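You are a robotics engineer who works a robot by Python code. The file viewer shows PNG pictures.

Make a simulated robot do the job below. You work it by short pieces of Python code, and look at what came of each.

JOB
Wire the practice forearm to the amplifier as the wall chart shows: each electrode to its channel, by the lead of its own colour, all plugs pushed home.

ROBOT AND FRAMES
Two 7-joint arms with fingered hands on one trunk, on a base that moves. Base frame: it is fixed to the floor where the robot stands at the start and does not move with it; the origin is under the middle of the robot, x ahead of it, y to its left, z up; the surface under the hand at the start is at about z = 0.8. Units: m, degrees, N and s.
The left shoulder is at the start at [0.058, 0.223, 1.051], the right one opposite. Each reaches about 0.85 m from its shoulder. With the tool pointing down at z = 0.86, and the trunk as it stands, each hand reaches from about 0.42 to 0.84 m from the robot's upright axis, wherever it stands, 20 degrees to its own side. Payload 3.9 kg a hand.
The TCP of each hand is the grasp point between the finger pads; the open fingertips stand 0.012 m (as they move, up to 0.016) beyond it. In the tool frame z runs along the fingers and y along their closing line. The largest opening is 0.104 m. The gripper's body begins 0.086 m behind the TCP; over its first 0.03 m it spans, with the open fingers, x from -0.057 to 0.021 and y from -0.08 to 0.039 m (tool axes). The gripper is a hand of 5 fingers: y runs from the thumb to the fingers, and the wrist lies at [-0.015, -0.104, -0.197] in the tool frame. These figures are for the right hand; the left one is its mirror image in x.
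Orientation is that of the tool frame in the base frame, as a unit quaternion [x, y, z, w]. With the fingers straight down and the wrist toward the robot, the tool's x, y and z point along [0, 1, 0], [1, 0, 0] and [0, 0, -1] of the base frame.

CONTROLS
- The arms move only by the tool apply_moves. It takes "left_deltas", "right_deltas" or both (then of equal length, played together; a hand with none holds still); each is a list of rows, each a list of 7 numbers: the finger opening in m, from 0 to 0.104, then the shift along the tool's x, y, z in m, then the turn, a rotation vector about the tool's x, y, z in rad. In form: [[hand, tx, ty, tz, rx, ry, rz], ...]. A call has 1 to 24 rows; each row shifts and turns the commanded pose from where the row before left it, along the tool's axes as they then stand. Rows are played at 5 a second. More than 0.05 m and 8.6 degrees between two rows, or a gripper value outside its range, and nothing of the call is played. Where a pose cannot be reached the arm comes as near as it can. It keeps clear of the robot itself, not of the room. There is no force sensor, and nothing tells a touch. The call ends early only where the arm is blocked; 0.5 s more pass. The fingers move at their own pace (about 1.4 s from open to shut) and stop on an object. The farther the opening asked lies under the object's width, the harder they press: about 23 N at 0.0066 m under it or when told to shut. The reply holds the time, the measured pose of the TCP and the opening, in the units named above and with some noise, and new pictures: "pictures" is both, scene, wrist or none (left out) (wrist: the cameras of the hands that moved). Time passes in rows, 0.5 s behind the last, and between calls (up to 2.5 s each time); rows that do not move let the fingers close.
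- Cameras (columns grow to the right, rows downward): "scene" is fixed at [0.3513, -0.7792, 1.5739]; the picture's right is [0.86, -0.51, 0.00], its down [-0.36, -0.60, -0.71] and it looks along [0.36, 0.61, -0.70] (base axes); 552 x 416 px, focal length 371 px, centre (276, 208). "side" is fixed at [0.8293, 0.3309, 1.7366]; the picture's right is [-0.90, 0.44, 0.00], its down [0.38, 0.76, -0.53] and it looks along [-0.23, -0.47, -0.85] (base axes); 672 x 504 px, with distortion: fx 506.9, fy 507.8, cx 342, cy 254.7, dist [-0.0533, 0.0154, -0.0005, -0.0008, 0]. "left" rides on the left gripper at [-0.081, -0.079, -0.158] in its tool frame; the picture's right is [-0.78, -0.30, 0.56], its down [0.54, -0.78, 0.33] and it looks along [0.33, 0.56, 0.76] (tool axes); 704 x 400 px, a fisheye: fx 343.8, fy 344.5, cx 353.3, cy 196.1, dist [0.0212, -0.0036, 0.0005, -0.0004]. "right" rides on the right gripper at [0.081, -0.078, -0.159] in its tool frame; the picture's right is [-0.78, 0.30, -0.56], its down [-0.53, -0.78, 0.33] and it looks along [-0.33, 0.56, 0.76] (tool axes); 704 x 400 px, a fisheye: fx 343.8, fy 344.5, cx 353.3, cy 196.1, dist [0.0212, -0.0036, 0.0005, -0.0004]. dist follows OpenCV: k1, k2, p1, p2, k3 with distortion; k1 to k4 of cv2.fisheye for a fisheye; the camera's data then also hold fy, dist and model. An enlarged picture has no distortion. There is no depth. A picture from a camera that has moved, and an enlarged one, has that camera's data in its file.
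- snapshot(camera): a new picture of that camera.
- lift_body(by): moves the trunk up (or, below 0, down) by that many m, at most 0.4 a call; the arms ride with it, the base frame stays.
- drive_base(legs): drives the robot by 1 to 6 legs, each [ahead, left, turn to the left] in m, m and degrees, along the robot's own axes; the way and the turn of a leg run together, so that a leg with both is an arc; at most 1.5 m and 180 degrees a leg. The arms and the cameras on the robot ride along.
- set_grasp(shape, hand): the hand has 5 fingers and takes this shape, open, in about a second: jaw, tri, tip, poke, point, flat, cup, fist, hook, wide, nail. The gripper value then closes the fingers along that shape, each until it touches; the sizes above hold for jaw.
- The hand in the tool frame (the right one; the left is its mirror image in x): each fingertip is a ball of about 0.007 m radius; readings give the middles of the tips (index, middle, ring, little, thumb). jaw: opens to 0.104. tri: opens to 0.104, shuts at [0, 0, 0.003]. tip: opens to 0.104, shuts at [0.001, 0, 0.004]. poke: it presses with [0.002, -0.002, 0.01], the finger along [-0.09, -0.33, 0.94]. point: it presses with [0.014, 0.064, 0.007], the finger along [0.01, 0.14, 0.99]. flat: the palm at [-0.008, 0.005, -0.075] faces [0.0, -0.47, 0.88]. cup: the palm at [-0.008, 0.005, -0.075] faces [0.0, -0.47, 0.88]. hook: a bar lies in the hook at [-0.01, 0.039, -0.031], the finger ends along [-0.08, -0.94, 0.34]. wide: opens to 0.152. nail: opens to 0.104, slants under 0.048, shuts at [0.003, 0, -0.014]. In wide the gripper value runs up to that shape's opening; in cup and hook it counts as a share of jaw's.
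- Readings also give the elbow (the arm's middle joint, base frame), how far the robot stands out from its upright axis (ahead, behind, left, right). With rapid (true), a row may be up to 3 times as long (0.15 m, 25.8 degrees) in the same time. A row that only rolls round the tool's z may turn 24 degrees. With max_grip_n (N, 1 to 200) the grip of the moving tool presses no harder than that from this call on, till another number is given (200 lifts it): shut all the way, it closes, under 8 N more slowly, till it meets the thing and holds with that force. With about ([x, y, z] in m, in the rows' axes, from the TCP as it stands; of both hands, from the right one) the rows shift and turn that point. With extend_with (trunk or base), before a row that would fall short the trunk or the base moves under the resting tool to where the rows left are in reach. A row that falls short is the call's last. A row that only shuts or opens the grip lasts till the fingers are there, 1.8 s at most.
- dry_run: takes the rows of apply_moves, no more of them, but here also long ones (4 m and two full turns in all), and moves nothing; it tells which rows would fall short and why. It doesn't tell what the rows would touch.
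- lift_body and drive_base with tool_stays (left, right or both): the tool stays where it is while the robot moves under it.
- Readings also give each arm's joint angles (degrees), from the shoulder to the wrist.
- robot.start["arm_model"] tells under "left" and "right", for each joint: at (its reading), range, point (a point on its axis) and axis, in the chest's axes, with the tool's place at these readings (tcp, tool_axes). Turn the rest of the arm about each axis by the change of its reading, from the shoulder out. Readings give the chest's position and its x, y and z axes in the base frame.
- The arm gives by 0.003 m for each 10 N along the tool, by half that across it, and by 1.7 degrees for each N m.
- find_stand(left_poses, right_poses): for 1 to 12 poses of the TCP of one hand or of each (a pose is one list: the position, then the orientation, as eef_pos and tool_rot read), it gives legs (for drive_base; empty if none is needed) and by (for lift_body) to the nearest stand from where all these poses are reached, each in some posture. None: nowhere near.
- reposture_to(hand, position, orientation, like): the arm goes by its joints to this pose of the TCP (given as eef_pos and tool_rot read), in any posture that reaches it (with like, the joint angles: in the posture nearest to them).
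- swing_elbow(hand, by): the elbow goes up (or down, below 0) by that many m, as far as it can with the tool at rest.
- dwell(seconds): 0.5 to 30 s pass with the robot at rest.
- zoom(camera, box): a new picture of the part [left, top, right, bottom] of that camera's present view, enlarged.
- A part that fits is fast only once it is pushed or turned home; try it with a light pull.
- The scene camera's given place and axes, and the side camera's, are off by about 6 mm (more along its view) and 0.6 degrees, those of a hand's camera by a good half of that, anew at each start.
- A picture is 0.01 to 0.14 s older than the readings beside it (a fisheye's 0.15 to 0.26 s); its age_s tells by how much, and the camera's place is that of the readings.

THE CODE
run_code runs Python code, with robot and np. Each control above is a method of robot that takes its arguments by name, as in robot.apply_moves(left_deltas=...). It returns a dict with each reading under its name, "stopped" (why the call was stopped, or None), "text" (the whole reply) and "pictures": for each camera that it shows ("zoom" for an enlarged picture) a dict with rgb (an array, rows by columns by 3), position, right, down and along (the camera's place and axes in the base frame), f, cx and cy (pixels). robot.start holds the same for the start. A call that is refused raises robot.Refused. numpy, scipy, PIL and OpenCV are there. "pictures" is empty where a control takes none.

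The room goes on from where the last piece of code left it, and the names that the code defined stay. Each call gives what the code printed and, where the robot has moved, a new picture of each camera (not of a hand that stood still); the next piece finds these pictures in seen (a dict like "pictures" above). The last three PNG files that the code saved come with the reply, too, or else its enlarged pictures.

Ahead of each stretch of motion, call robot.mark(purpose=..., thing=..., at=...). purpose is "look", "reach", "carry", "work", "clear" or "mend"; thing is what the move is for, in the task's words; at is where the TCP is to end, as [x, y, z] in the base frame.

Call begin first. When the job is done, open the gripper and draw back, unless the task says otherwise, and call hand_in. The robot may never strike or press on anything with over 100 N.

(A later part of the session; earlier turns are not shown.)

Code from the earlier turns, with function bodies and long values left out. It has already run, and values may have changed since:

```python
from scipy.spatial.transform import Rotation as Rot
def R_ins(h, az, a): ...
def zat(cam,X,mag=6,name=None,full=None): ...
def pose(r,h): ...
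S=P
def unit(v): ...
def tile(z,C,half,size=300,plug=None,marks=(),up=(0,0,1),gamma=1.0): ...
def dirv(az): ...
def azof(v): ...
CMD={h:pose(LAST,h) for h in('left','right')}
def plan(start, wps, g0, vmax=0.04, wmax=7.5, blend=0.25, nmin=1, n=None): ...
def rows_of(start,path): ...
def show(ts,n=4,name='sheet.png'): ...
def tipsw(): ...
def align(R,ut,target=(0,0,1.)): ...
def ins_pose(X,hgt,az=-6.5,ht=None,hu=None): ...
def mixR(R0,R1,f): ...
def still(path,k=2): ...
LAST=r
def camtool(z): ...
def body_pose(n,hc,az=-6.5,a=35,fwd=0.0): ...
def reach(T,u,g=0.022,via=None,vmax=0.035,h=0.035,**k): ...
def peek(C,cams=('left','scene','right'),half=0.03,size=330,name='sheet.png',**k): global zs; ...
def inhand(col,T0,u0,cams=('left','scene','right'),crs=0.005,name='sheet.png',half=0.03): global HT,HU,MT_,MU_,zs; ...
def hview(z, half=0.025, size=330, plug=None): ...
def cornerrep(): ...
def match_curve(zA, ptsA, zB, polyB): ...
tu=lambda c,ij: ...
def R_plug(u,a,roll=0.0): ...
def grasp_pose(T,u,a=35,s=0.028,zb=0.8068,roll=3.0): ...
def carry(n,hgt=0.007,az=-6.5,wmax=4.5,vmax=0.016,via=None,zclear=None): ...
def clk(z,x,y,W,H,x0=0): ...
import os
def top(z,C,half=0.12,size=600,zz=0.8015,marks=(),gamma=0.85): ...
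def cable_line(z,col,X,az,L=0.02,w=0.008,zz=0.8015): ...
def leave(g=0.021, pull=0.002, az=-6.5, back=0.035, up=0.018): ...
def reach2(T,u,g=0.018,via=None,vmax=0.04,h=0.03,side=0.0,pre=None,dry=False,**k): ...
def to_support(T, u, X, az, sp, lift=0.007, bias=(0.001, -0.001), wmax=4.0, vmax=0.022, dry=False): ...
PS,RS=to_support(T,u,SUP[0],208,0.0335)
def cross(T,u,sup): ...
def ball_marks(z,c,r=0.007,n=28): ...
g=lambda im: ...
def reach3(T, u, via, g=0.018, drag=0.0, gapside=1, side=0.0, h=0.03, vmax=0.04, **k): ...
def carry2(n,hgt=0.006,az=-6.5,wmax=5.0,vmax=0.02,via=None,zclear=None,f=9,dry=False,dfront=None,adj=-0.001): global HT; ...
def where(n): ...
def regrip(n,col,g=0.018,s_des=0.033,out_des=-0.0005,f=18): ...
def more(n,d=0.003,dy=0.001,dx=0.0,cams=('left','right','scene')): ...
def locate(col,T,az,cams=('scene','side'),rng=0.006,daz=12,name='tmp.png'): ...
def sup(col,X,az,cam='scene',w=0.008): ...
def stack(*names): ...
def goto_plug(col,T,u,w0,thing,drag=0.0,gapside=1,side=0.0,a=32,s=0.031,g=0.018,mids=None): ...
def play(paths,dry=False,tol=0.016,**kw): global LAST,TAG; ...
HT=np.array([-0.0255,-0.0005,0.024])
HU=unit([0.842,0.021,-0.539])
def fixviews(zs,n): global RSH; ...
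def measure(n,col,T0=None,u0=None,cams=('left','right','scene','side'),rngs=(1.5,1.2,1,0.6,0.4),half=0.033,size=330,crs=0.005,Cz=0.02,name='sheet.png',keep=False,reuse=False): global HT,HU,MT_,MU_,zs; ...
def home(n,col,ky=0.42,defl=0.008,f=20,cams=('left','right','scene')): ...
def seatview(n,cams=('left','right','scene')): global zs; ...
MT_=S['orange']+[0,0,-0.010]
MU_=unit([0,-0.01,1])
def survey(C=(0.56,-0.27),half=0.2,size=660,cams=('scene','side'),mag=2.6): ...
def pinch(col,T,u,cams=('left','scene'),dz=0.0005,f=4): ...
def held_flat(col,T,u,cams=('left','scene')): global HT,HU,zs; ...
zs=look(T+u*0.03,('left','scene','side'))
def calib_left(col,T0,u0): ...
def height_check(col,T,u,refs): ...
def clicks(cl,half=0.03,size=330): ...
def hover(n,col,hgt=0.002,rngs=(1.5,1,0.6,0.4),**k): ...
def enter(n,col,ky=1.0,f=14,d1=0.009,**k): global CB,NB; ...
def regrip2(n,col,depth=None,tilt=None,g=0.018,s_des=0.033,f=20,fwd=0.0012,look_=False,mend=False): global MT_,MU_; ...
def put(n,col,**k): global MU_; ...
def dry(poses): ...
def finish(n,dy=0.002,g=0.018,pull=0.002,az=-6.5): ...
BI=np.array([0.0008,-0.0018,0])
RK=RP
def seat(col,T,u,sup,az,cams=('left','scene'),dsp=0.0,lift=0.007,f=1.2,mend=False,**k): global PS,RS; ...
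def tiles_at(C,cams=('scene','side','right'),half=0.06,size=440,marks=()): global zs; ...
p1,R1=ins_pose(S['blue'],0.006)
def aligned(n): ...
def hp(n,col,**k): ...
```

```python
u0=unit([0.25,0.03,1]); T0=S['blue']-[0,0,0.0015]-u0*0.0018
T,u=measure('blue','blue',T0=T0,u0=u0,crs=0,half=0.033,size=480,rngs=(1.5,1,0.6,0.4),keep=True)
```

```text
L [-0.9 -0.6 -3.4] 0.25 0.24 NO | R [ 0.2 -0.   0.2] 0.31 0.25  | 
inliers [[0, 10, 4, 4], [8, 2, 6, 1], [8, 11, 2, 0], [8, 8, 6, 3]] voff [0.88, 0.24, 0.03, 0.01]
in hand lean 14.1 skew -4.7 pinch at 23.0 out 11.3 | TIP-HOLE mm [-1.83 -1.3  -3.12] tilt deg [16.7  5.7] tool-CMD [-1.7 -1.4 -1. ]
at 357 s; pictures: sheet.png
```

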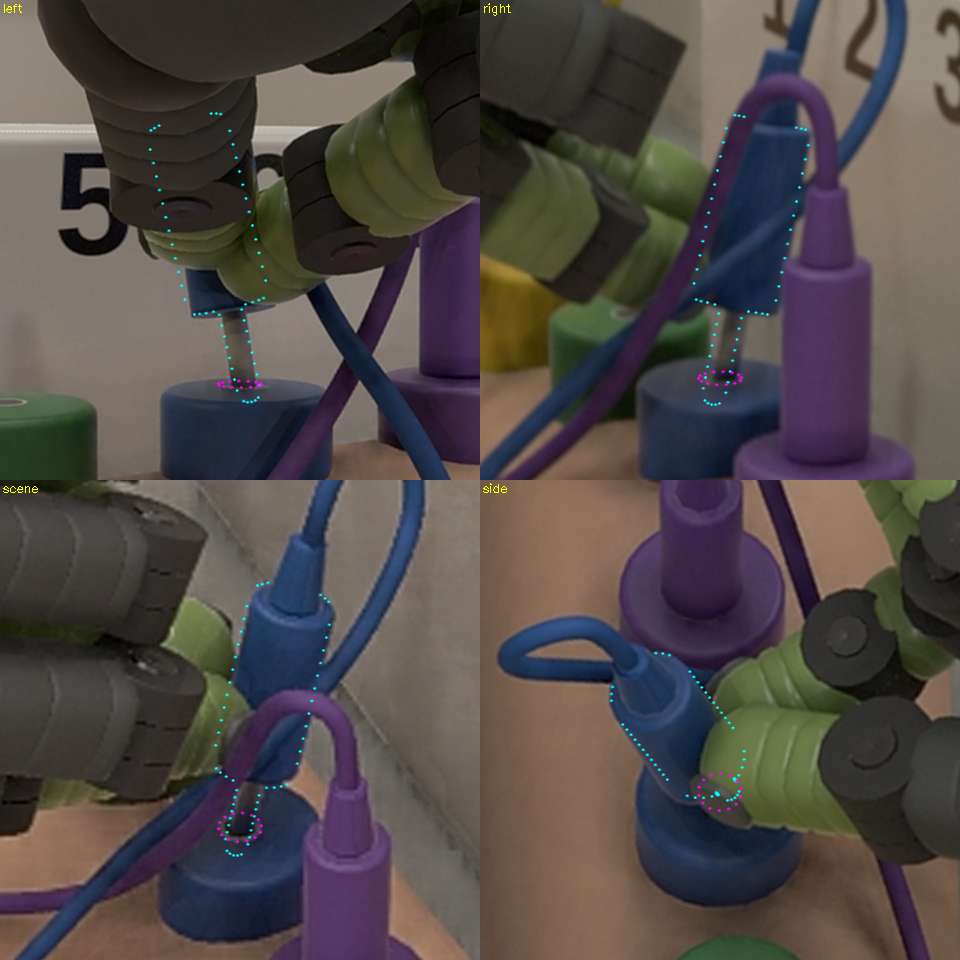

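```python
p0,R0=CMD['left']; fw=dirv(-6.5); lf=dirv(83.5)
ax=MT_+MU_*0.0335-lf*0.0005; pg=ax+fw*0.001+lf*0.0005-[0,0,0.0005]-R0@np.array([0,0,0.004]); print((pg-p0)*1000)
robot.mark(purpose='mend',thing='blue plug in the blue electrode: grip it anew',at=list(map(float,pg)))
d=pg-p0; up=np.array([0,0,d[2]])
play({'left':[(p0-fw*0.001,R0,0.019),(p0+up*0.7+(d-up)*0.1,R0,0.019),(p0+up*1.1+(d-up)*0.5,R0,0.019),(pg+up*0.05,R0,0.019),(pg,R0,0.019)]})
T,u=measure('blue','blue',T0=MT_,u0=MU_,crs=0,half=0.033,rngs=(2,1.5,1,0.6,0.4),keep=True)
```

```text
[13.308  -0.0422  5.0845]
left t 358.7 p [ 0.7466 -0.1414  0.9212] err mm [ 1.2 -1.3  0.8] deg [0.08 0.1  0.07] gap 0.025 q [  74   51  -87   94 -129   13  139] elbow [0.41 0.22 1.09]
L [-0.4 -1.1  1. ] 0.25 0.23 NO | R [ 0.3 -0.1  0.1] 0.35 0.28  | 
inliers [[23, 15, 11, 3], [5, 3, 4, 0], [4, 5, 0, 1], [11, 8, 2, 0]] voff [1.09, 0.11, 0.03, 0.02]
in hand lean 20.8 skew 0.6 pinch at 32.3 out -2.1 | TIP-HOLE mm [ 0.92 -0.46 -2.06] tilt deg [9.6 1.3] tool-CMD [-0.4 -0.2  1.1]
at 359 s; pictures: scene, left, side, sheet.png
```

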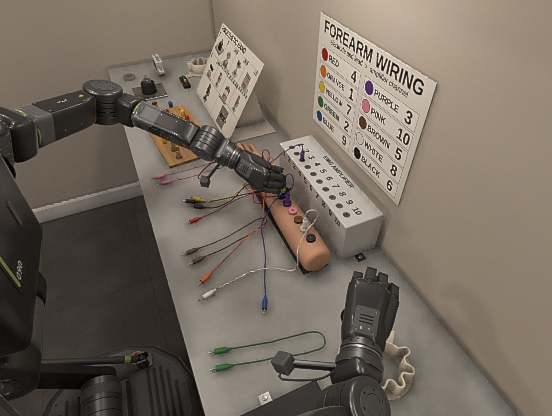

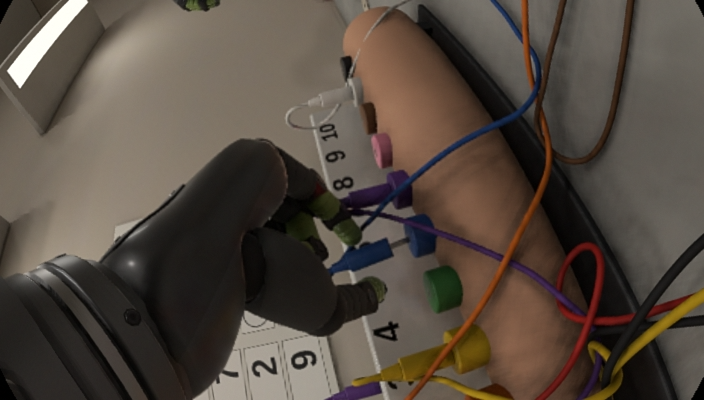

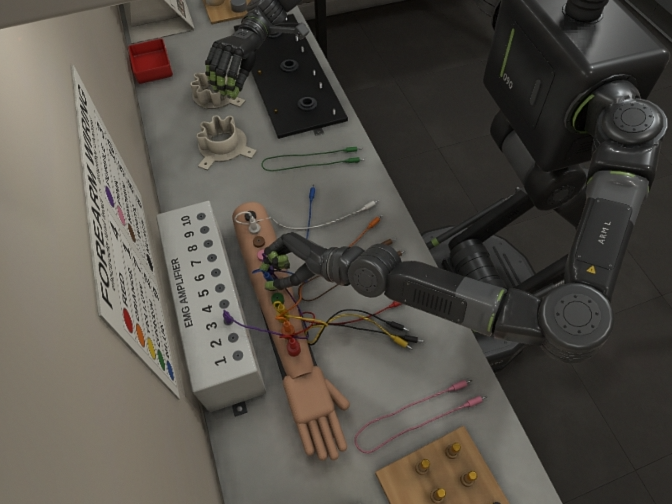

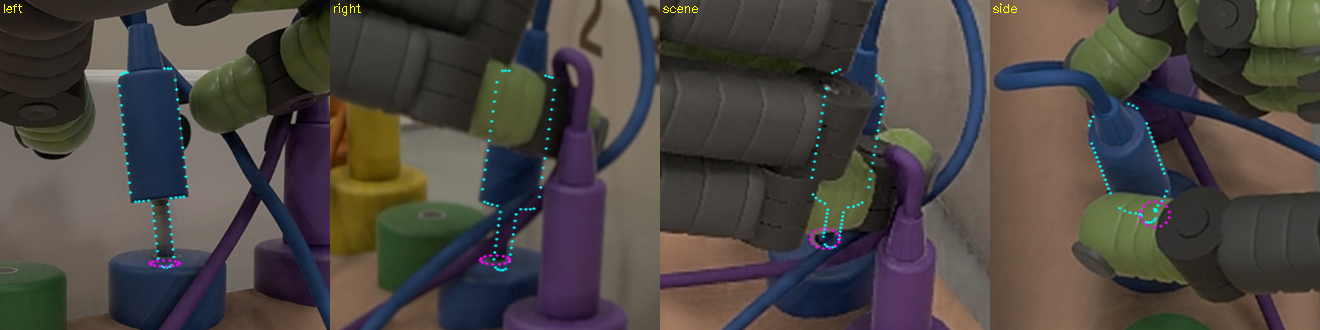

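```python
p0,R0=CMD['left']; p1=p0-fw*0.0015+[0,0,0.0005]
play({'left':[(p1,R0,0.016),(p1,R0,0.0)]},max_grip_n=10)
p2=p1-np.r_[MU_[:2],0]*0.032-[0.0006,-0.0003,0.001]
robot.mark(purpose='work',thing='blue plug into the blue electrode',at=list(map(float,p2)))
play({'left':[((p1+p2)/2,R0,0.0),(p2,R0,0.0),(p2-[0,0,0.002],R0,0.0),(p2-[0,-0.0003,0.004],R0,0.0),(p2-[0,-0.0003,0.004],R0,0.0)]},max_grip_n=14)
print(LAST['left_fingertips'][0],LAST['left_fingertips'][4])
T,u=measure('blue','blue',T0=S['blue']-[0,0,0.005],u0=unit([0,0,1]),crs=0,half=0.033,rngs=(2,1.5,1,0.6,0.4))
```

```text
left t 359.9 p [ 0.745  -0.1419  0.9213] err mm [ 1.1 -2.   0.4] deg [-0.08 -0.04  0.11] gap 0.0079 q [  74   51  -86   95 -129   13  139] elbow [0.41 0.22 1.09]
left t 361.3 p [ 0.7385 -0.1417  0.9189] err mm [ 0.6 -1.7  3. ] deg [-0.12 -0.05 -0.04] gap 0.0049 q [  71   51  -84   96 -131   14  140] elbow [0.4  0.22 1.08]
[-0.0044, 0.0099, 0.004] [0.001, -0.0071, 0.0024]
L [1.1 1.8 0. ] 0.25 0.22 NO | R [0. 0. 0.] 0.29 0.26  | 
inliers [[10, 12, 12, 0], [2, 10, 5, 3], [0, 3, 0, 2], [5, 4, 0, 3]] voff [0.38, 0.03, 0.02, 0.0]
in hand lean 33.0 skew 9.5 pinch at 31.3 out -2.4 | TIP-HOLE mm [-0.06 -0.54 -5.37] tilt deg [-3.5 -6.1] tool-CMD [-0.7 -2.4  2.5]
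at 361 s; pictures: scene, left, side, sheet.png
```

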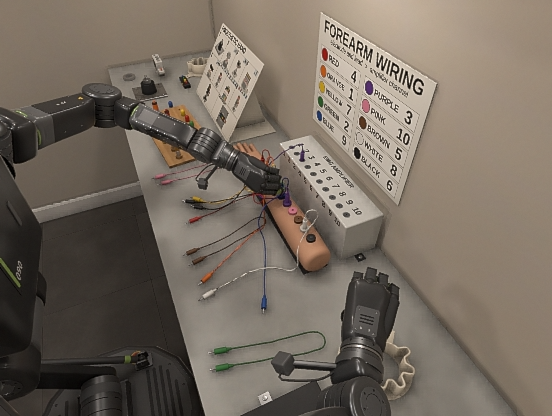

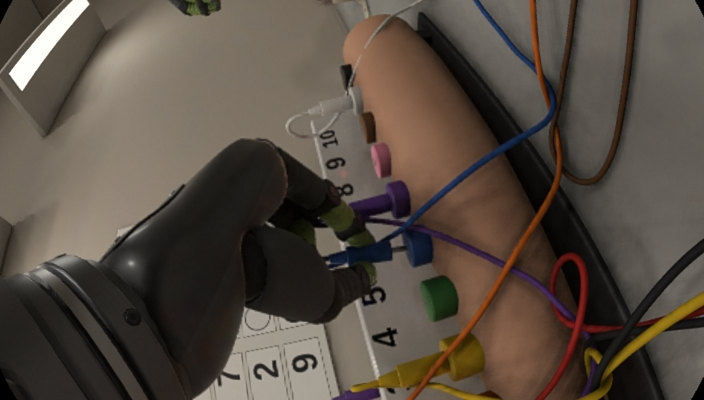

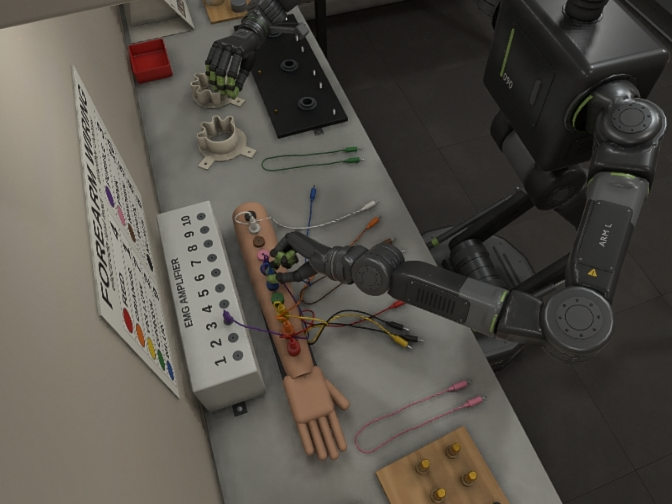

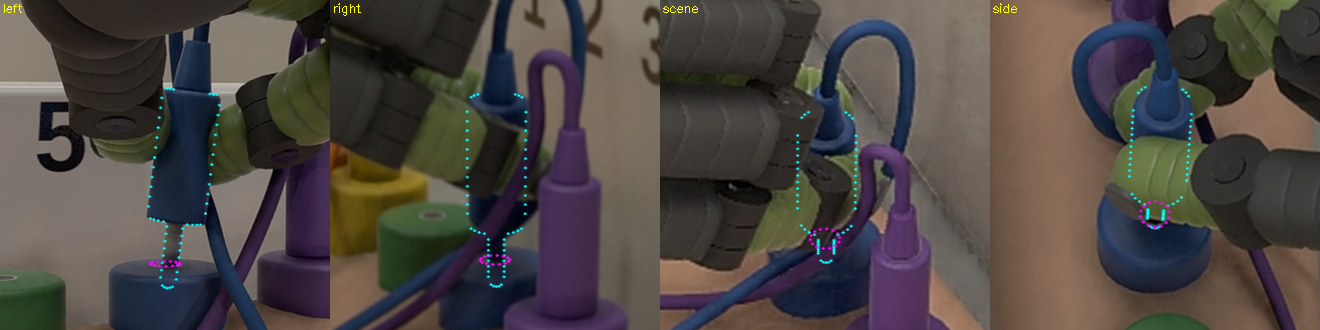

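```python
p0,R0=CMD['left']
play({'left':[(p0+[0.001,0.0015,0.0008],R0,0.0),(p0+[0.0018,0.0028,0.0015],R0,0.0)]})
NB=np.array([0.001,-0.0017,0.0004])
ap=regrip2('blue','blue',depth=0.005,tilt=(0.02,0.0),look_=True,mend=True,fwd=0.0006,g=0.017,f=16)
```

```text
left t 362.0 p [ 0.7418 -0.1412  0.9189] err mm [ 2.1 -4.   1.5] deg [-0.12 -0.05 -0.04] gap 0.0049 q [  72   51  -85   95 -130   13  140] elbow [0.4  0.22 1.08]
shift [-3.  -1.6  0.8] unload [ 1.1 -2.3  1.1]
left t 364.3 p [ 0.7391 -0.1432  0.9201] err mm [ 1.3 -2.1  0.8] deg [ 0.04  0.04 -0.09] gap 0.0074 q [  72   51  -84   96 -131   14  140] elbow [0.4  0.22 1.08]
[-0.0012  0.0105  0.0032] [ 0.0002 -0.0098  0.0028] apart 20.4
L [-0.5  0.2 -3.4] 0.26 0.26 NO | R [0.  0.  0.1] 0.31 0.27  | 
inliers [[15, 12, 11, 1], [5, 11, 4, 0], [2, 8, 0, 2], [3, 0, 5, 1]] voff [0.32, 0.22, 0.03, 0.01]
in hand lean 26.8 skew 3.1 pinch at 32.7 out -0.1 | TIP-HOLE mm [-0.09  0.64 -4.19] tilt deg [ 3.5 -0.5] tool-CMD [ 0.6 -0.6  1.2]
at 364 s; pictures: scene, side, re.png
```

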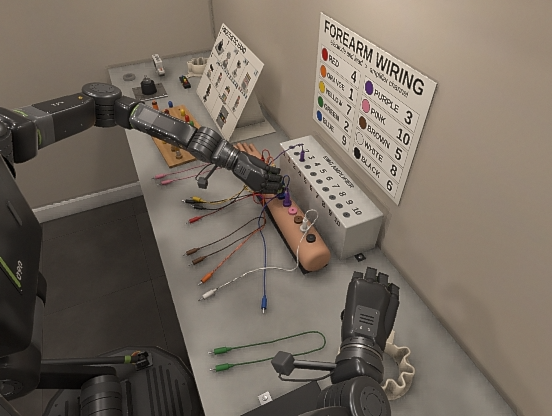

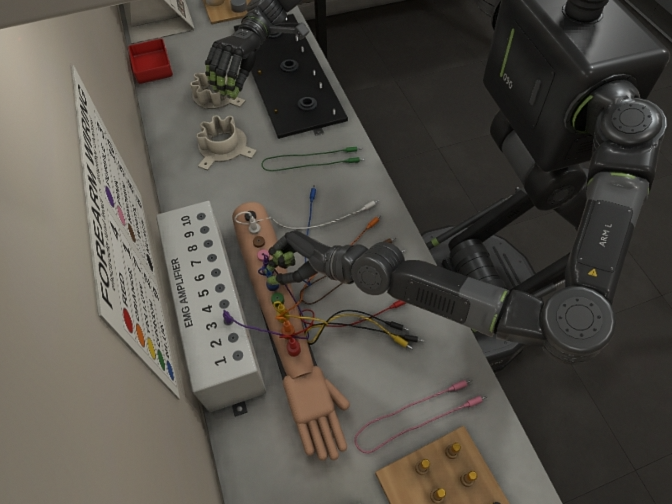

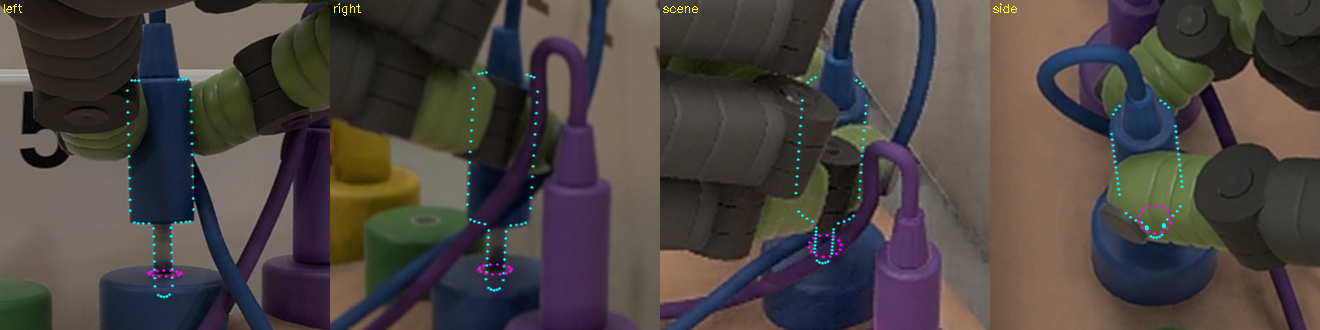

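```python
os.remove('re.png'); home('blue','blue')
```

```text
left t 366.1 p [ 0.7378 -0.142   0.9086] err mm [ 1.8 -4.5  7.9] deg [-0.5  -0.44 -0.1 ] gap 0.0075 q [  69   51  -82   95 -132   12  139] elbow [0.4  0.22 1.07]
D 18.6 [-0.0015, 0.0114, 0.0043] [0.0014, -0.0085, 0.002]
at 366 s; pictures: scene, left, side, sheet.png
```

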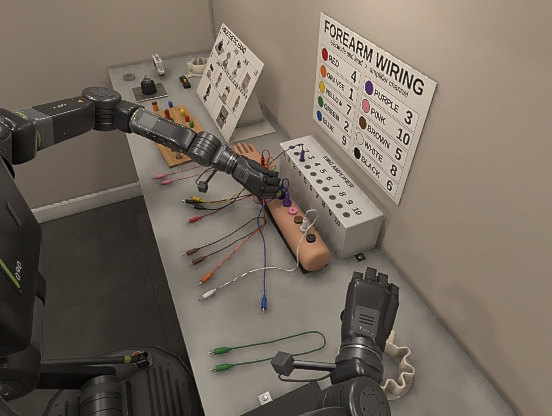

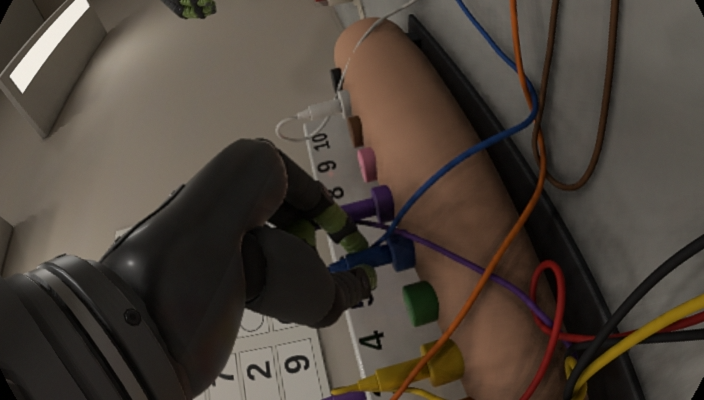

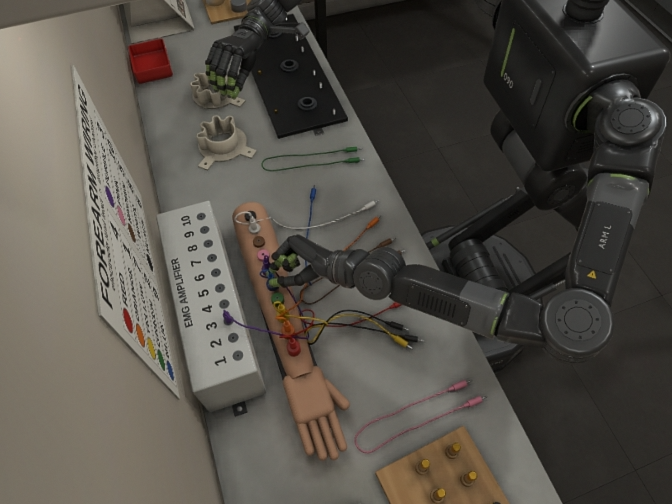

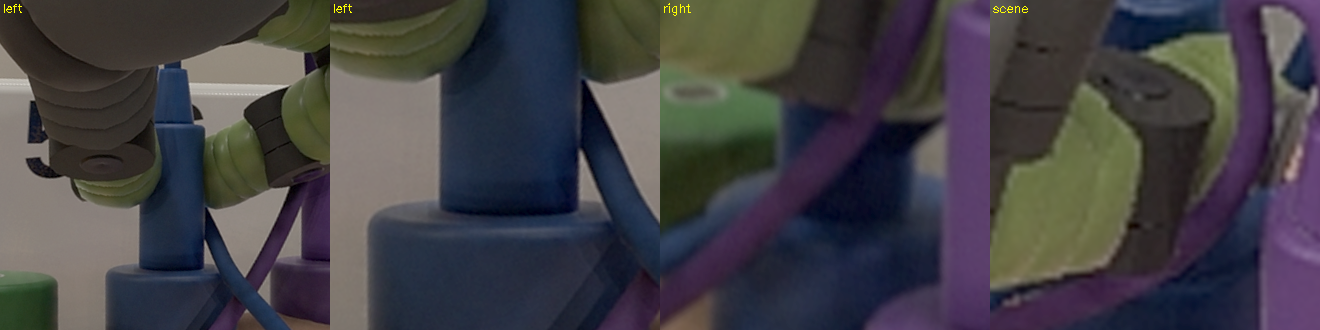

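```python
survey(C=(0.57,-0.19),half=0.18,size=660,mag=2.8)
```

```text
at 366 s; pictures: sheet.png
```

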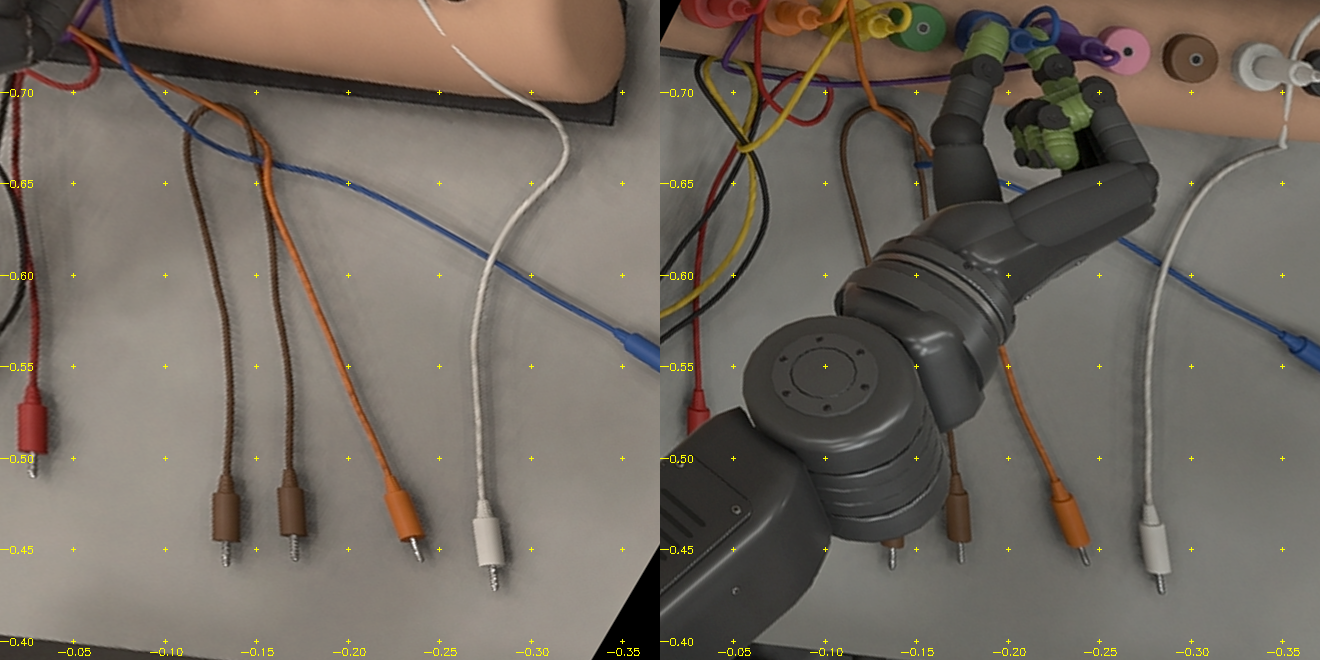

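```python
def pinch(col,T,u,cams=('left','scene'),dz=0.0012,f=2):
    p0,R0=CMD['left']; p=p0-[0,0,dz]
    play({'left':[(p0,R0,0.012),(p,R0,0.0),(p,R0,0.0)]},max_grip_n=f)
    return held_flat(col,T,u,cams)
T,u=locate('brown',np.array([0.443,-0.172]),182)
w0=finish('blue')
T,u=goto_plug('brown',T-BI,u,w0,'brown lead, first plug',s=0.030)
T,u=pinch('brown',T+BI,u); stack('tmp.png','sheet.png')
```

```text
lying brown tip [ 0.4431 -0.173   0.8054] az 183.8 score 1.68 [[13, 5, 8, 4], [15, 3, 9, 5]] [0.1, 0.1]
left t 367.8 p [ 0.7376 -0.1413  0.908 ] err mm [ 1.6 -1.8  0. ] deg [ 0.13 -0.06 -0.03] gap 0.019 q [  69   51  -82   96 -132   14  139] elbow [0.4  0.22 1.07]
left t 372.0 p [ 0.4754 -0.1729  0.812 ] err mm [ 0.6 -2.7  2.6] deg [0.05 0.07 0.17] gap 0.0165 q [ 68  42 -87  90 -63  61 149] elbow [0.42 0.18 1.06]
20 tips z [0.8073 0.81  ] mid - plug [ 1.1 -2.6  3.2]
left t 373.4 p [ 0.4764 -0.1735  0.8114] err mm [ 1.6 -3.3  3.2] deg [0.08 0.07 0.28] gap 0.0163 q [ 68  42 -87  90 -63  61 148] elbow [0.42 0.18 1.06]
[[20, 8, 13, 5], [9, 1, 5, 0]] T [ 0.4435 -0.1745  0.8053] az 183.9 pinch at 31.3 off [1.7 0.7 2.8] apart 24.3 z [0.8085 0.8104]
at 373 s; pictures: scene, left, side, sheet.png
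```

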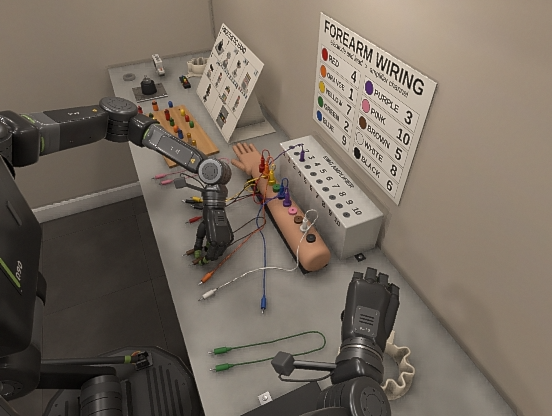

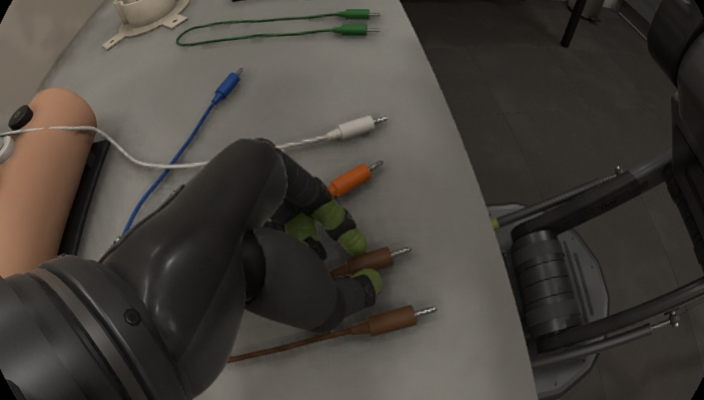

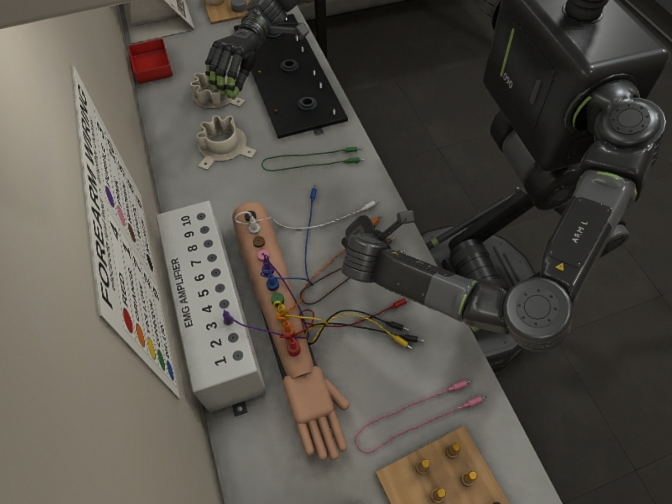

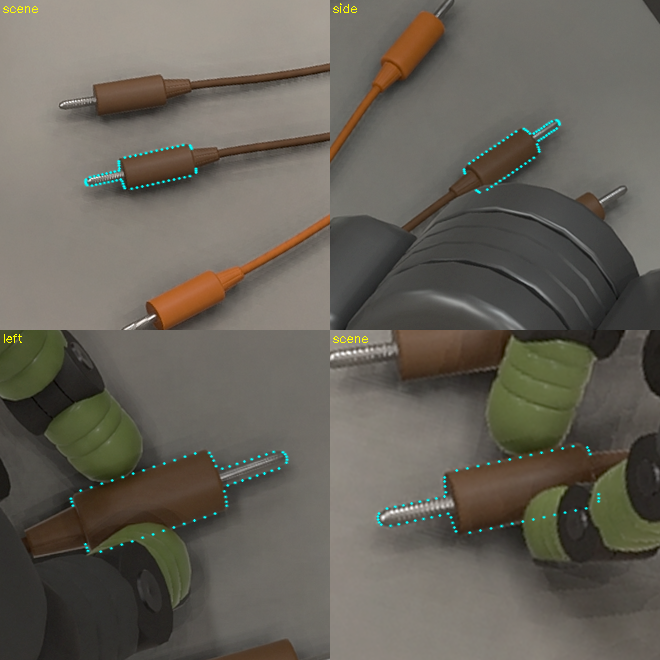

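```python
def liftcheck(col,f=6,h=0.012,cams=('left','scene')):
    p0,R0=CMD['left']; robot.mark(purpose='carry',thing='%s plug off the bench'%col,at=list(map(float,p0+[0,0,h])))
    play({'left':[(p0+[0,0,0.0008],R0,0.0),(p0+[0,0,0.0015],R0,0.0),(p0+[0,0,0.006],R0,0.0),(p0+[0,0,h],R0,0.0)]},max_grip_n=f)
    print(LAST['left_fingertips'][0],LAST['left_fingertips'][4])
    p,R=pose(LAST,'left'); return inhand(col,p+R@HT,R@HU,cams=cams,crs=0.002)
T,u=liftcheck('brown')
```

```text
left t 374.7 p [ 0.4758 -0.1728  0.8212] err mm [ 1.  -2.6  1. ] deg [0.19 0.18 0.25] gap 0.0113 q [ 69  42 -87  92 -63  62 150] elbow [0.42 0.18 1.06]
[-0.0012, 0.0106, 0.0033] [0.0001, -0.0116, 0.0024]
[[10, 4, 8, 2], [14, 11, 9, 3]] voff [1.8, 0.0]
in hand [-24.2  -1.4  23.7] [ 0.82   0.032 -0.571] lean 34.9 pinch at 31.4 off [2.  0.1 2.9] tips apart 22.3
at 375 s; pictures: scene, left, side, sheet.png
```

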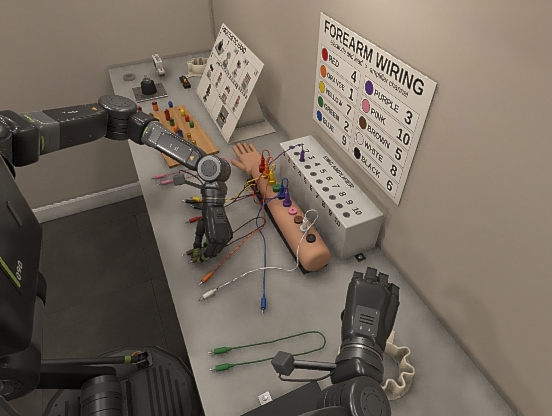

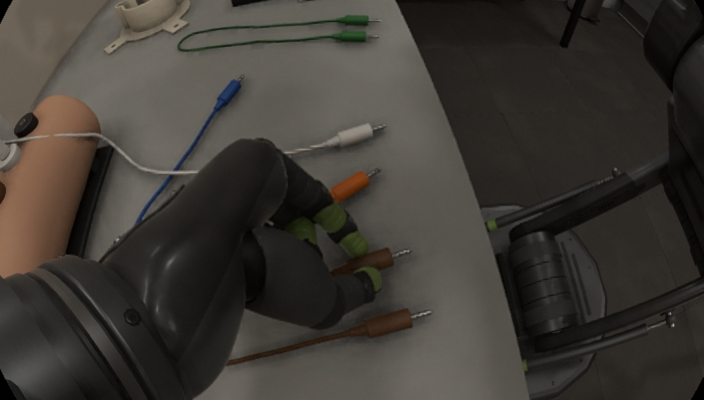

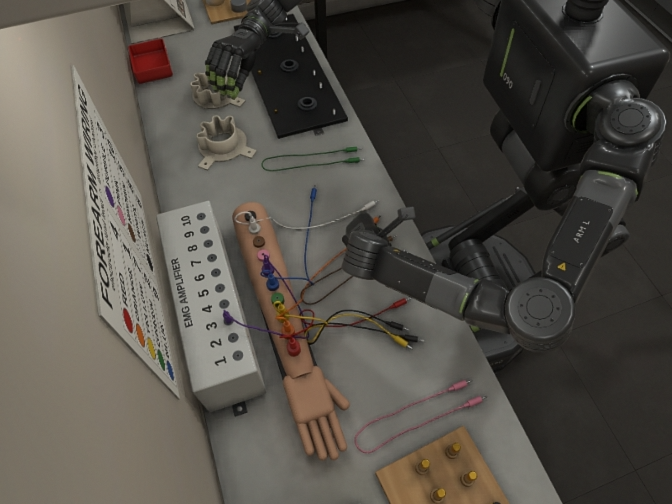

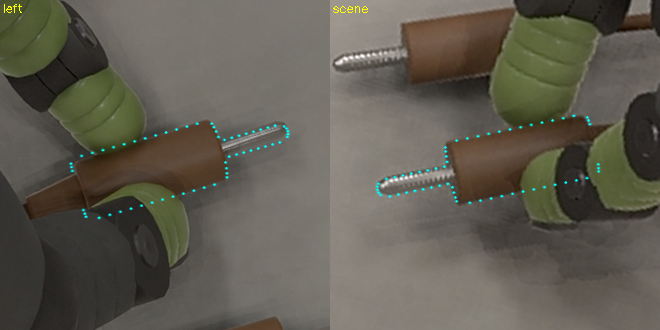

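```python
CT=np.array([0,0,0.004])
def pose_pinch(X,az=-6.5,tilt=0.0,lean=None):
    # tool pose with the plug's pinched point at X; tilt: top of the plug ahead, degrees
    a=np.degrees(np.arctan2(-HU[2],HU[0])); R=align(R_ins('left',az,a),HU,unit(np.array([0,0,1.])+dirv(az)*np.tan(np.radians(tilt))))
    s=(CT-HT)@HU; return np.asarray(X)-R@(HT+HU*s),R
def to_anvil(n,col,f=7,az=-6.5,gap=0.008,hz=0.0235,via=None,wmax=4.5,vmax=0.02,dry_=False,hfront=0.018,dfront=0.055):
    p0,R0=CMD['left']; fw=dirv(az); p1,R1=pose_pinch(S[n]+[0,0.0007,hz]-fw*(0.0116+gap),az,tilt=2.0)
    front=p1-fw*dfront+[0,0,hfront]; m=p0+(front-p0)*0.42; m[2]=p0[2]+(front[2]-p0[2])*0.68
    wps=(via or [(m,mixR(R0,R1,0.47))])+[(front,R1),(p1,R1)]
    path=still(plan(CMD['left'],wps,0.0,vmax=vmax,wmax=wmax,blend=0.5),1)
    if dry_: return play({'left':path},dry=True)
    robot.mark(purpose='carry',thing='%s plug to the %s plug, to seat the pinch'%(col,n),at=list(map(float,p1)))
    r=play({'left':path},max_grip_n=f); print(len(path),r['left_fingertips'][0],r['left_fingertips'][4])
    return measure(n,col,crs=0.003,half=0.036,Cz=0.015)
T,u=to_anvil('white','brown')
```

```text
left t 381.4 p [ 0.7003 -0.276   0.9158] err mm [ 1.  -1.6 -0.3] deg [ 0.07  0.21 -0.11] gap 0.0001 q [  62   31  -68   95 -141   38  145] elbow [0.43 0.12 1.02]
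25 [-0.0017, 0.0047, 0.0032] [0.0002, -0.0051, 0.0032]
L [ 0.1  0.2 -0.4] 0.35 0.30  | R [-0.6  0.3 -0.2] 0.20 0.14  | 
inliers [[1, 9, 1, 2], [9, 2, 4, 0], [8, 2, 2, 0], [3, 1, 0, 0]] voff [0.01, 0.04, 0.03, 0.02]
in hand lean 35.0 skew -0.5 pinch at 28.5 out 5.8 | TIP-HOLE mm [-16.89  -2.1   -5.02] tilt deg [2.4 2. ] tool-CMD [ 0.5 -2.4  0.1]
at 381 s; pictures: scene, left, side, sheet.png
```

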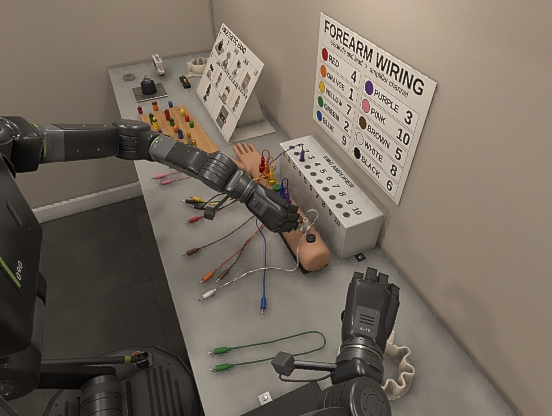

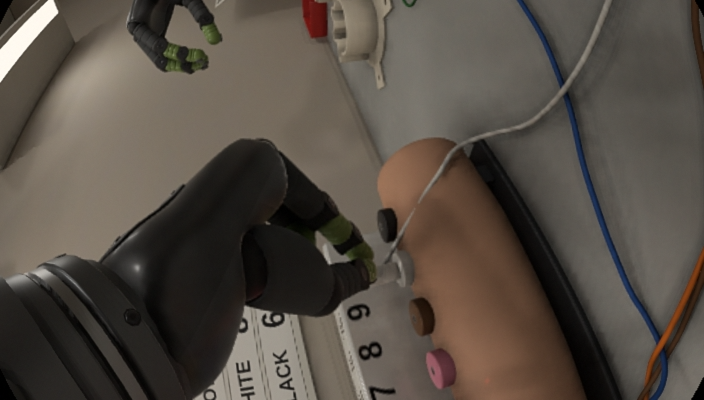

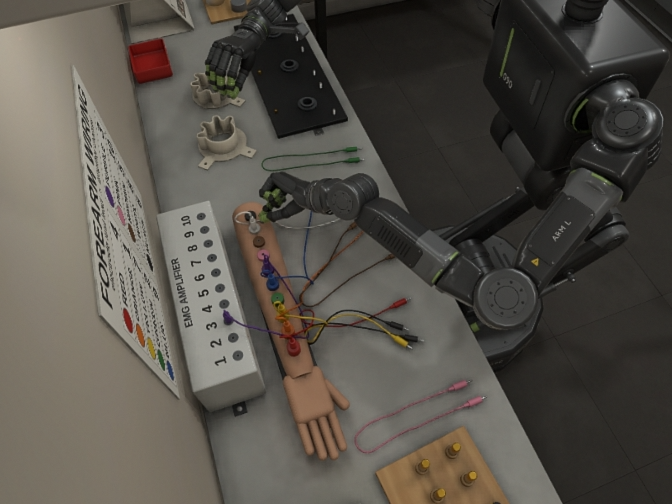

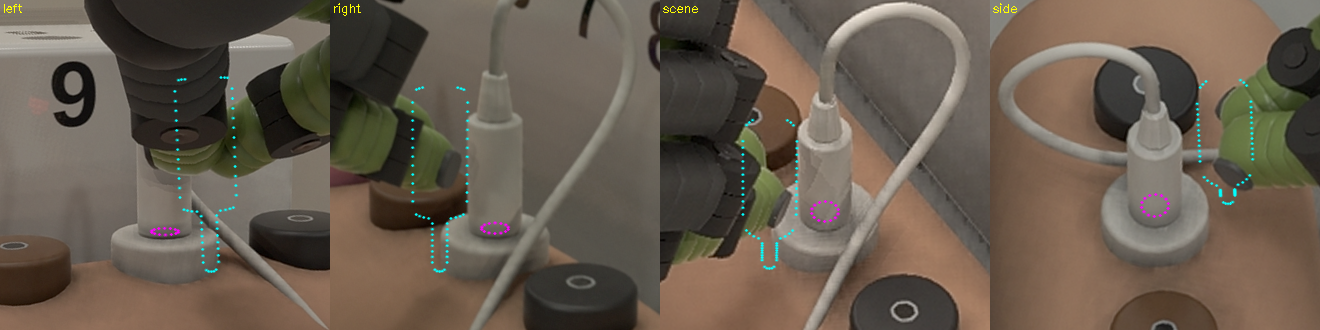

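```python
survey(C=(0.54,-0.22),half=0.14,size=660,mag=3.4)
```

```text
at 381 s; pictures: sheet.png
```

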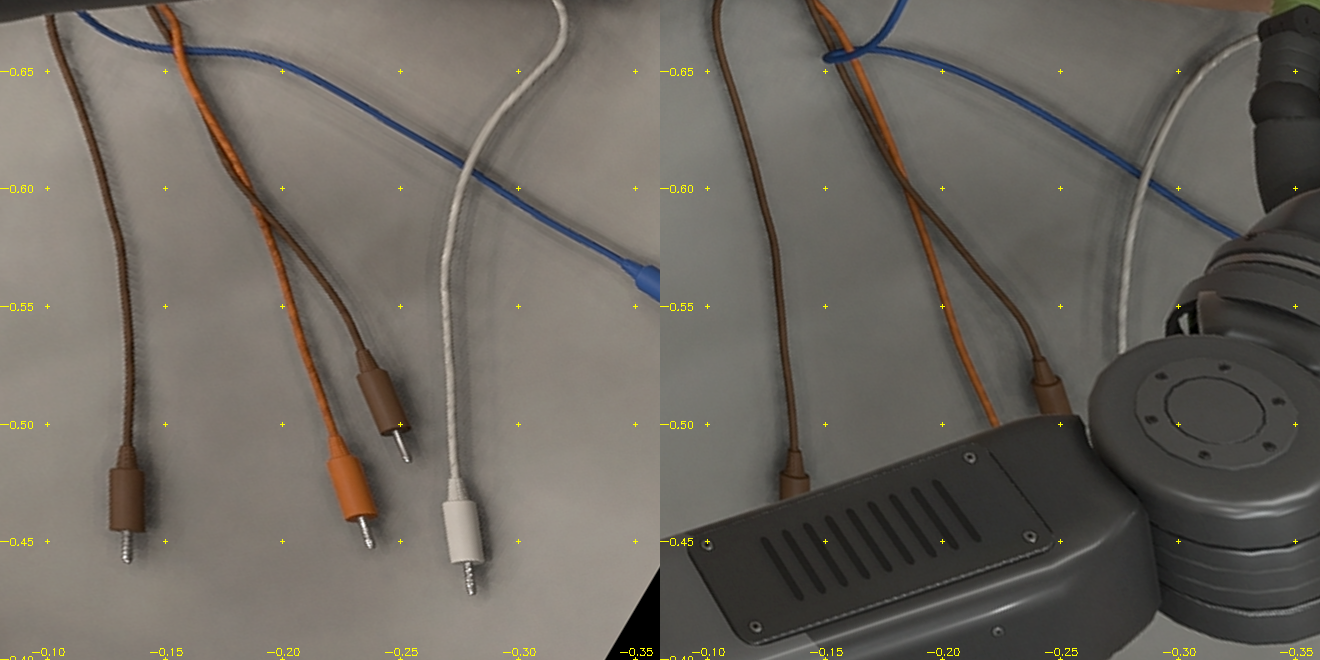

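```python
def pinch(col,T,u,cams=('left','scene'),dz=0.0005,f=4):
    p0,R0=CMD['left']; p=p0-[0,0,dz]
    play({'left':[(p,R0,0.011),(p,R0,0.0),(p,R0,0.0)]},max_grip_n=f)
    return held_flat(col,T,u,cams)
T,u=locate('brown',np.array([0.484,-0.255]),204,cams=('scene',)); SUP=sup('white',(0.537,-0.270),1); SUP2=sup('white',(0.545,-0.272),1,'side')
p0,R0=CMD['left']; w0=(p0-dirv(-6.5)*0.03+[0,0,0.014],R0,0.012)
pg,Rg=grasp_pose(T,u,a=31,s=0.030)
robot.mark(purpose='mend',thing='brown plug, dropped on the bench',at=list(map(float,pg)))
reach3(T-BI,u,[w0,(np.array((0.59,-0.25,0.925)),mixR(R0,RK(182),0.6),0.017)],a=31,s=0.030,g=0.017)
T,u=pinch('brown',T,u); stack('tmp.png','sheet.png')
```

```text
lying brown tip [ 0.4839 -0.2554  0.8055] az 203.4 score 0.85 [[14, 4, 12, 3]] [0.0]
cable white scene [ 0.537  -0.2685  0.8015] az 4 score 0.49
cable white side [ 0.5451 -0.2779  0.8015] az -3 score 0.55
left t 386.0 p [ 0.5157 -0.2438  0.8121] err mm [ 2.4 -2.   2.7] deg [ 0.1  -0.04  0.05] gap 0.018 q [ 73  36 -94  89 -68  43 169] elbow [0.44 0.15 1.07]
20 tips z [0.8096 0.8105] mid - plug [ 2.7 -1.7  4.6]
left t 387.2 p [ 0.515  -0.2434  0.8112] err mm [ 1.7 -1.6  2.3] deg [ 0.07 -0.04 -0.06] gap 0.0165 q [ 73  36 -94  89 -68  43 169] elbow [0.44 0.15 1.07]
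[[19, 7, 12, 1], [5, 6, 8, 1]] T [ 0.4829 -0.2537  0.8054] az 198.0 pinch at 33.5 off [1.8 0.6 3. ] apart 23.9 z [0.8091 0.8098]
at 387 s; pictures: scene, left, side, sheet.png
```

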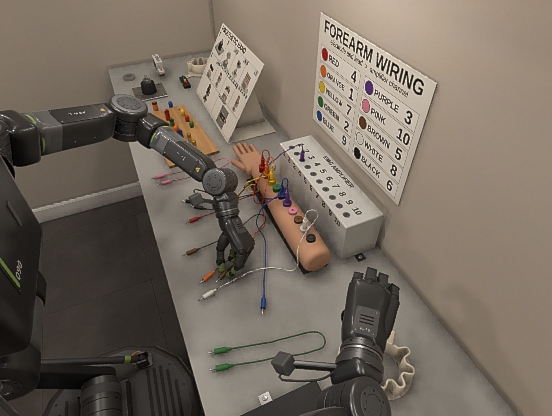

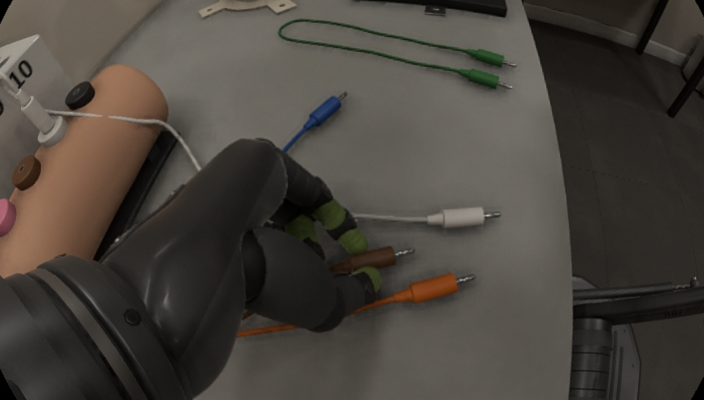

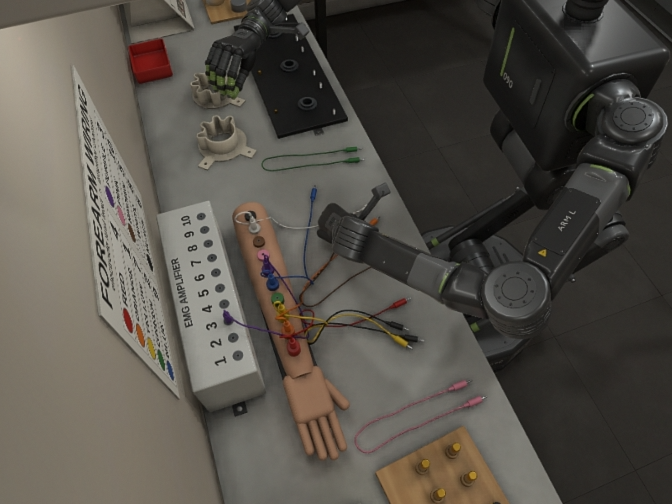

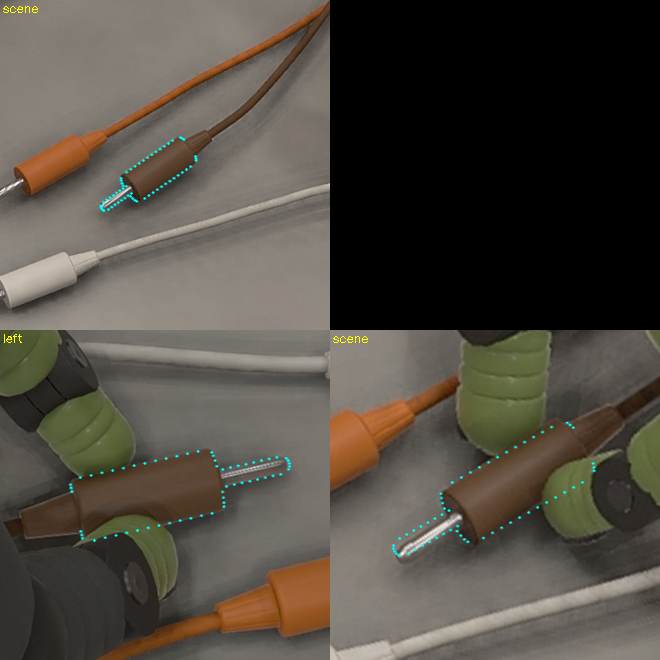

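```python
def seat(col,T,u,sup,az,cams=('left','scene'),sp=0.031,lift=0.007,f=1.2,mend=False,blink=0.0145,lo=0.009,**k):
    global PS,RS
    robot.mark(purpose='mend' if mend else 'carry',thing='%s plug onto a cable, to seat the pinch'%col,at=list(map(float,sup[0]+[0,0,0.01])))
    p0,R0=CMD['left']; pm,_=pose(LAST,'left'); D=Rot.from_rotvec([0,0,np.radians((az-azof(-u)+180)%360-180)]).as_matrix(); b=k.get('bias',(0.0015,-0.0015))
    PS=np.asarray(sup[0])+D@(pm-(T+u*sp))-[b[0],b[1],0]; PS[2]=k.get('z',p0[2]); RS=D@R0; zz=np.array([0,0,1.]); up=zz*(lift+0.002)
    path=[(p0+zz*0.0055,R0,0.0)]+plan((p0+zz*0.0055,R0),[(p0+(PS-p0)*0.12+up,mixR(R0,RS,0.12)),(p0+(PS-p0)*0.9+up,mixR(R0,RS,0.9)),(PS+zz*lo,RS)],0.0,vmax=k.get('vmax',0.022),wmax=k.get('wmax',4.0))
    t=robot.dry_run(left_deltas=rows_of(CMD['left'],[path[len(path)//3],path[-1],(PS,RS,0.0)]))['text']
    if not t.startswith('every row'): print(t); raise RuntimeError('reach')
    play({'left':path})
    ft=np.array(LAST['left_fingertips'])[[0,4]]
    if np.linalg.norm(ft[0]-ft[1])<0.019: raise RuntimeError('dropped?')
    n=dirv(sup[1]+90); p,R=pose(LAST,'left'); e=((p+RS@R0.T@((T+u*sp)-pm))-sup[0])@n; print('off the cable by %.1f'%(e*1000)); PS=PS-n*np.clip(e,-0.003,0.003)*0.6
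    robot.mark(purpose='work',thing='%s plug: seat the pinch round its middle'%col,at=list(map(float,PS)))
    play({'left':[(PS+zz*dz,RS,0.0) for dz in [0.009]*int(lo>0.011)+[0.0055,0.0025,0.0005,-0.0003]]},max_grip_n=f)
    if blink: play({'left':[(PS-zz*0.0003,RS,blink),(PS-zz*0.0003,RS,0.0)]},max_grip_n=8)
    print(LAST['left_fingertips'][0],LAST['left_fingertips'][4],'z',tipsw()[:,2].round(4))
    p,R=pose(LAST,'left'); u=unit(R@HU+[0,0,0.08]); C=p+R@(HT+HU*0.031)+[0,0,0.0025]
    T,u=inhand(col,C-u*0.031,u,cams=cams,crs=0.003); cross(T,u,sup); return T,u
SUP=(np.array([0.535,-0.2725,0.8015]),1.0)
T,u=seat('brown',T,u,SUP,214,lift=0.014,lo=0.014)
```

```text
left t 389.2 p [ 0.5368 -0.2706  0.8251] err mm [ 1.  -1.   2.2] deg [0.51 0.23 0.06] gap 0.0141 q [  98   28 -129   94  -42   14  174] elbow [0.47 0.1  1.17]
off the cable by 0.5
left t 390.7 p [ 0.5378 -0.2705  0.8121] err mm [ 2.  -0.6  3.5] deg [0.17 0.11 0.05] gap 0.0116 q [  98   26 -131   92  -33   12  165] elbow [0.48 0.09 1.17]
left t 392.1 p [ 0.5382 -0.271   0.8119] err mm [ 2.4 -1.1  3.3] deg [0.17 0.11 0.05] gap 0.0115 q [  97   26 -131   92  -33   12  165] elbow [0.48 0.09 1.17]
[-0.0008, 0.0108, 0.0031] [-0.0008, -0.0111, 0.0015] z [0.8091 0.8116]
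[[18, 13, 10, 5], [8, 14, 7, 1]] voff [0.3, 0.0]
in hand [-28.1  -2.9  20.6] [ 0.861  0.065 -0.505] lean 30.4 pinch at 32.9 off [ 1.  -0.6  1.7] tips apart 22.0
crossing at s=32.6, height there 7.8, pitch -0.8
at 392 s; pictures: scene, left, side, sheet.png
```

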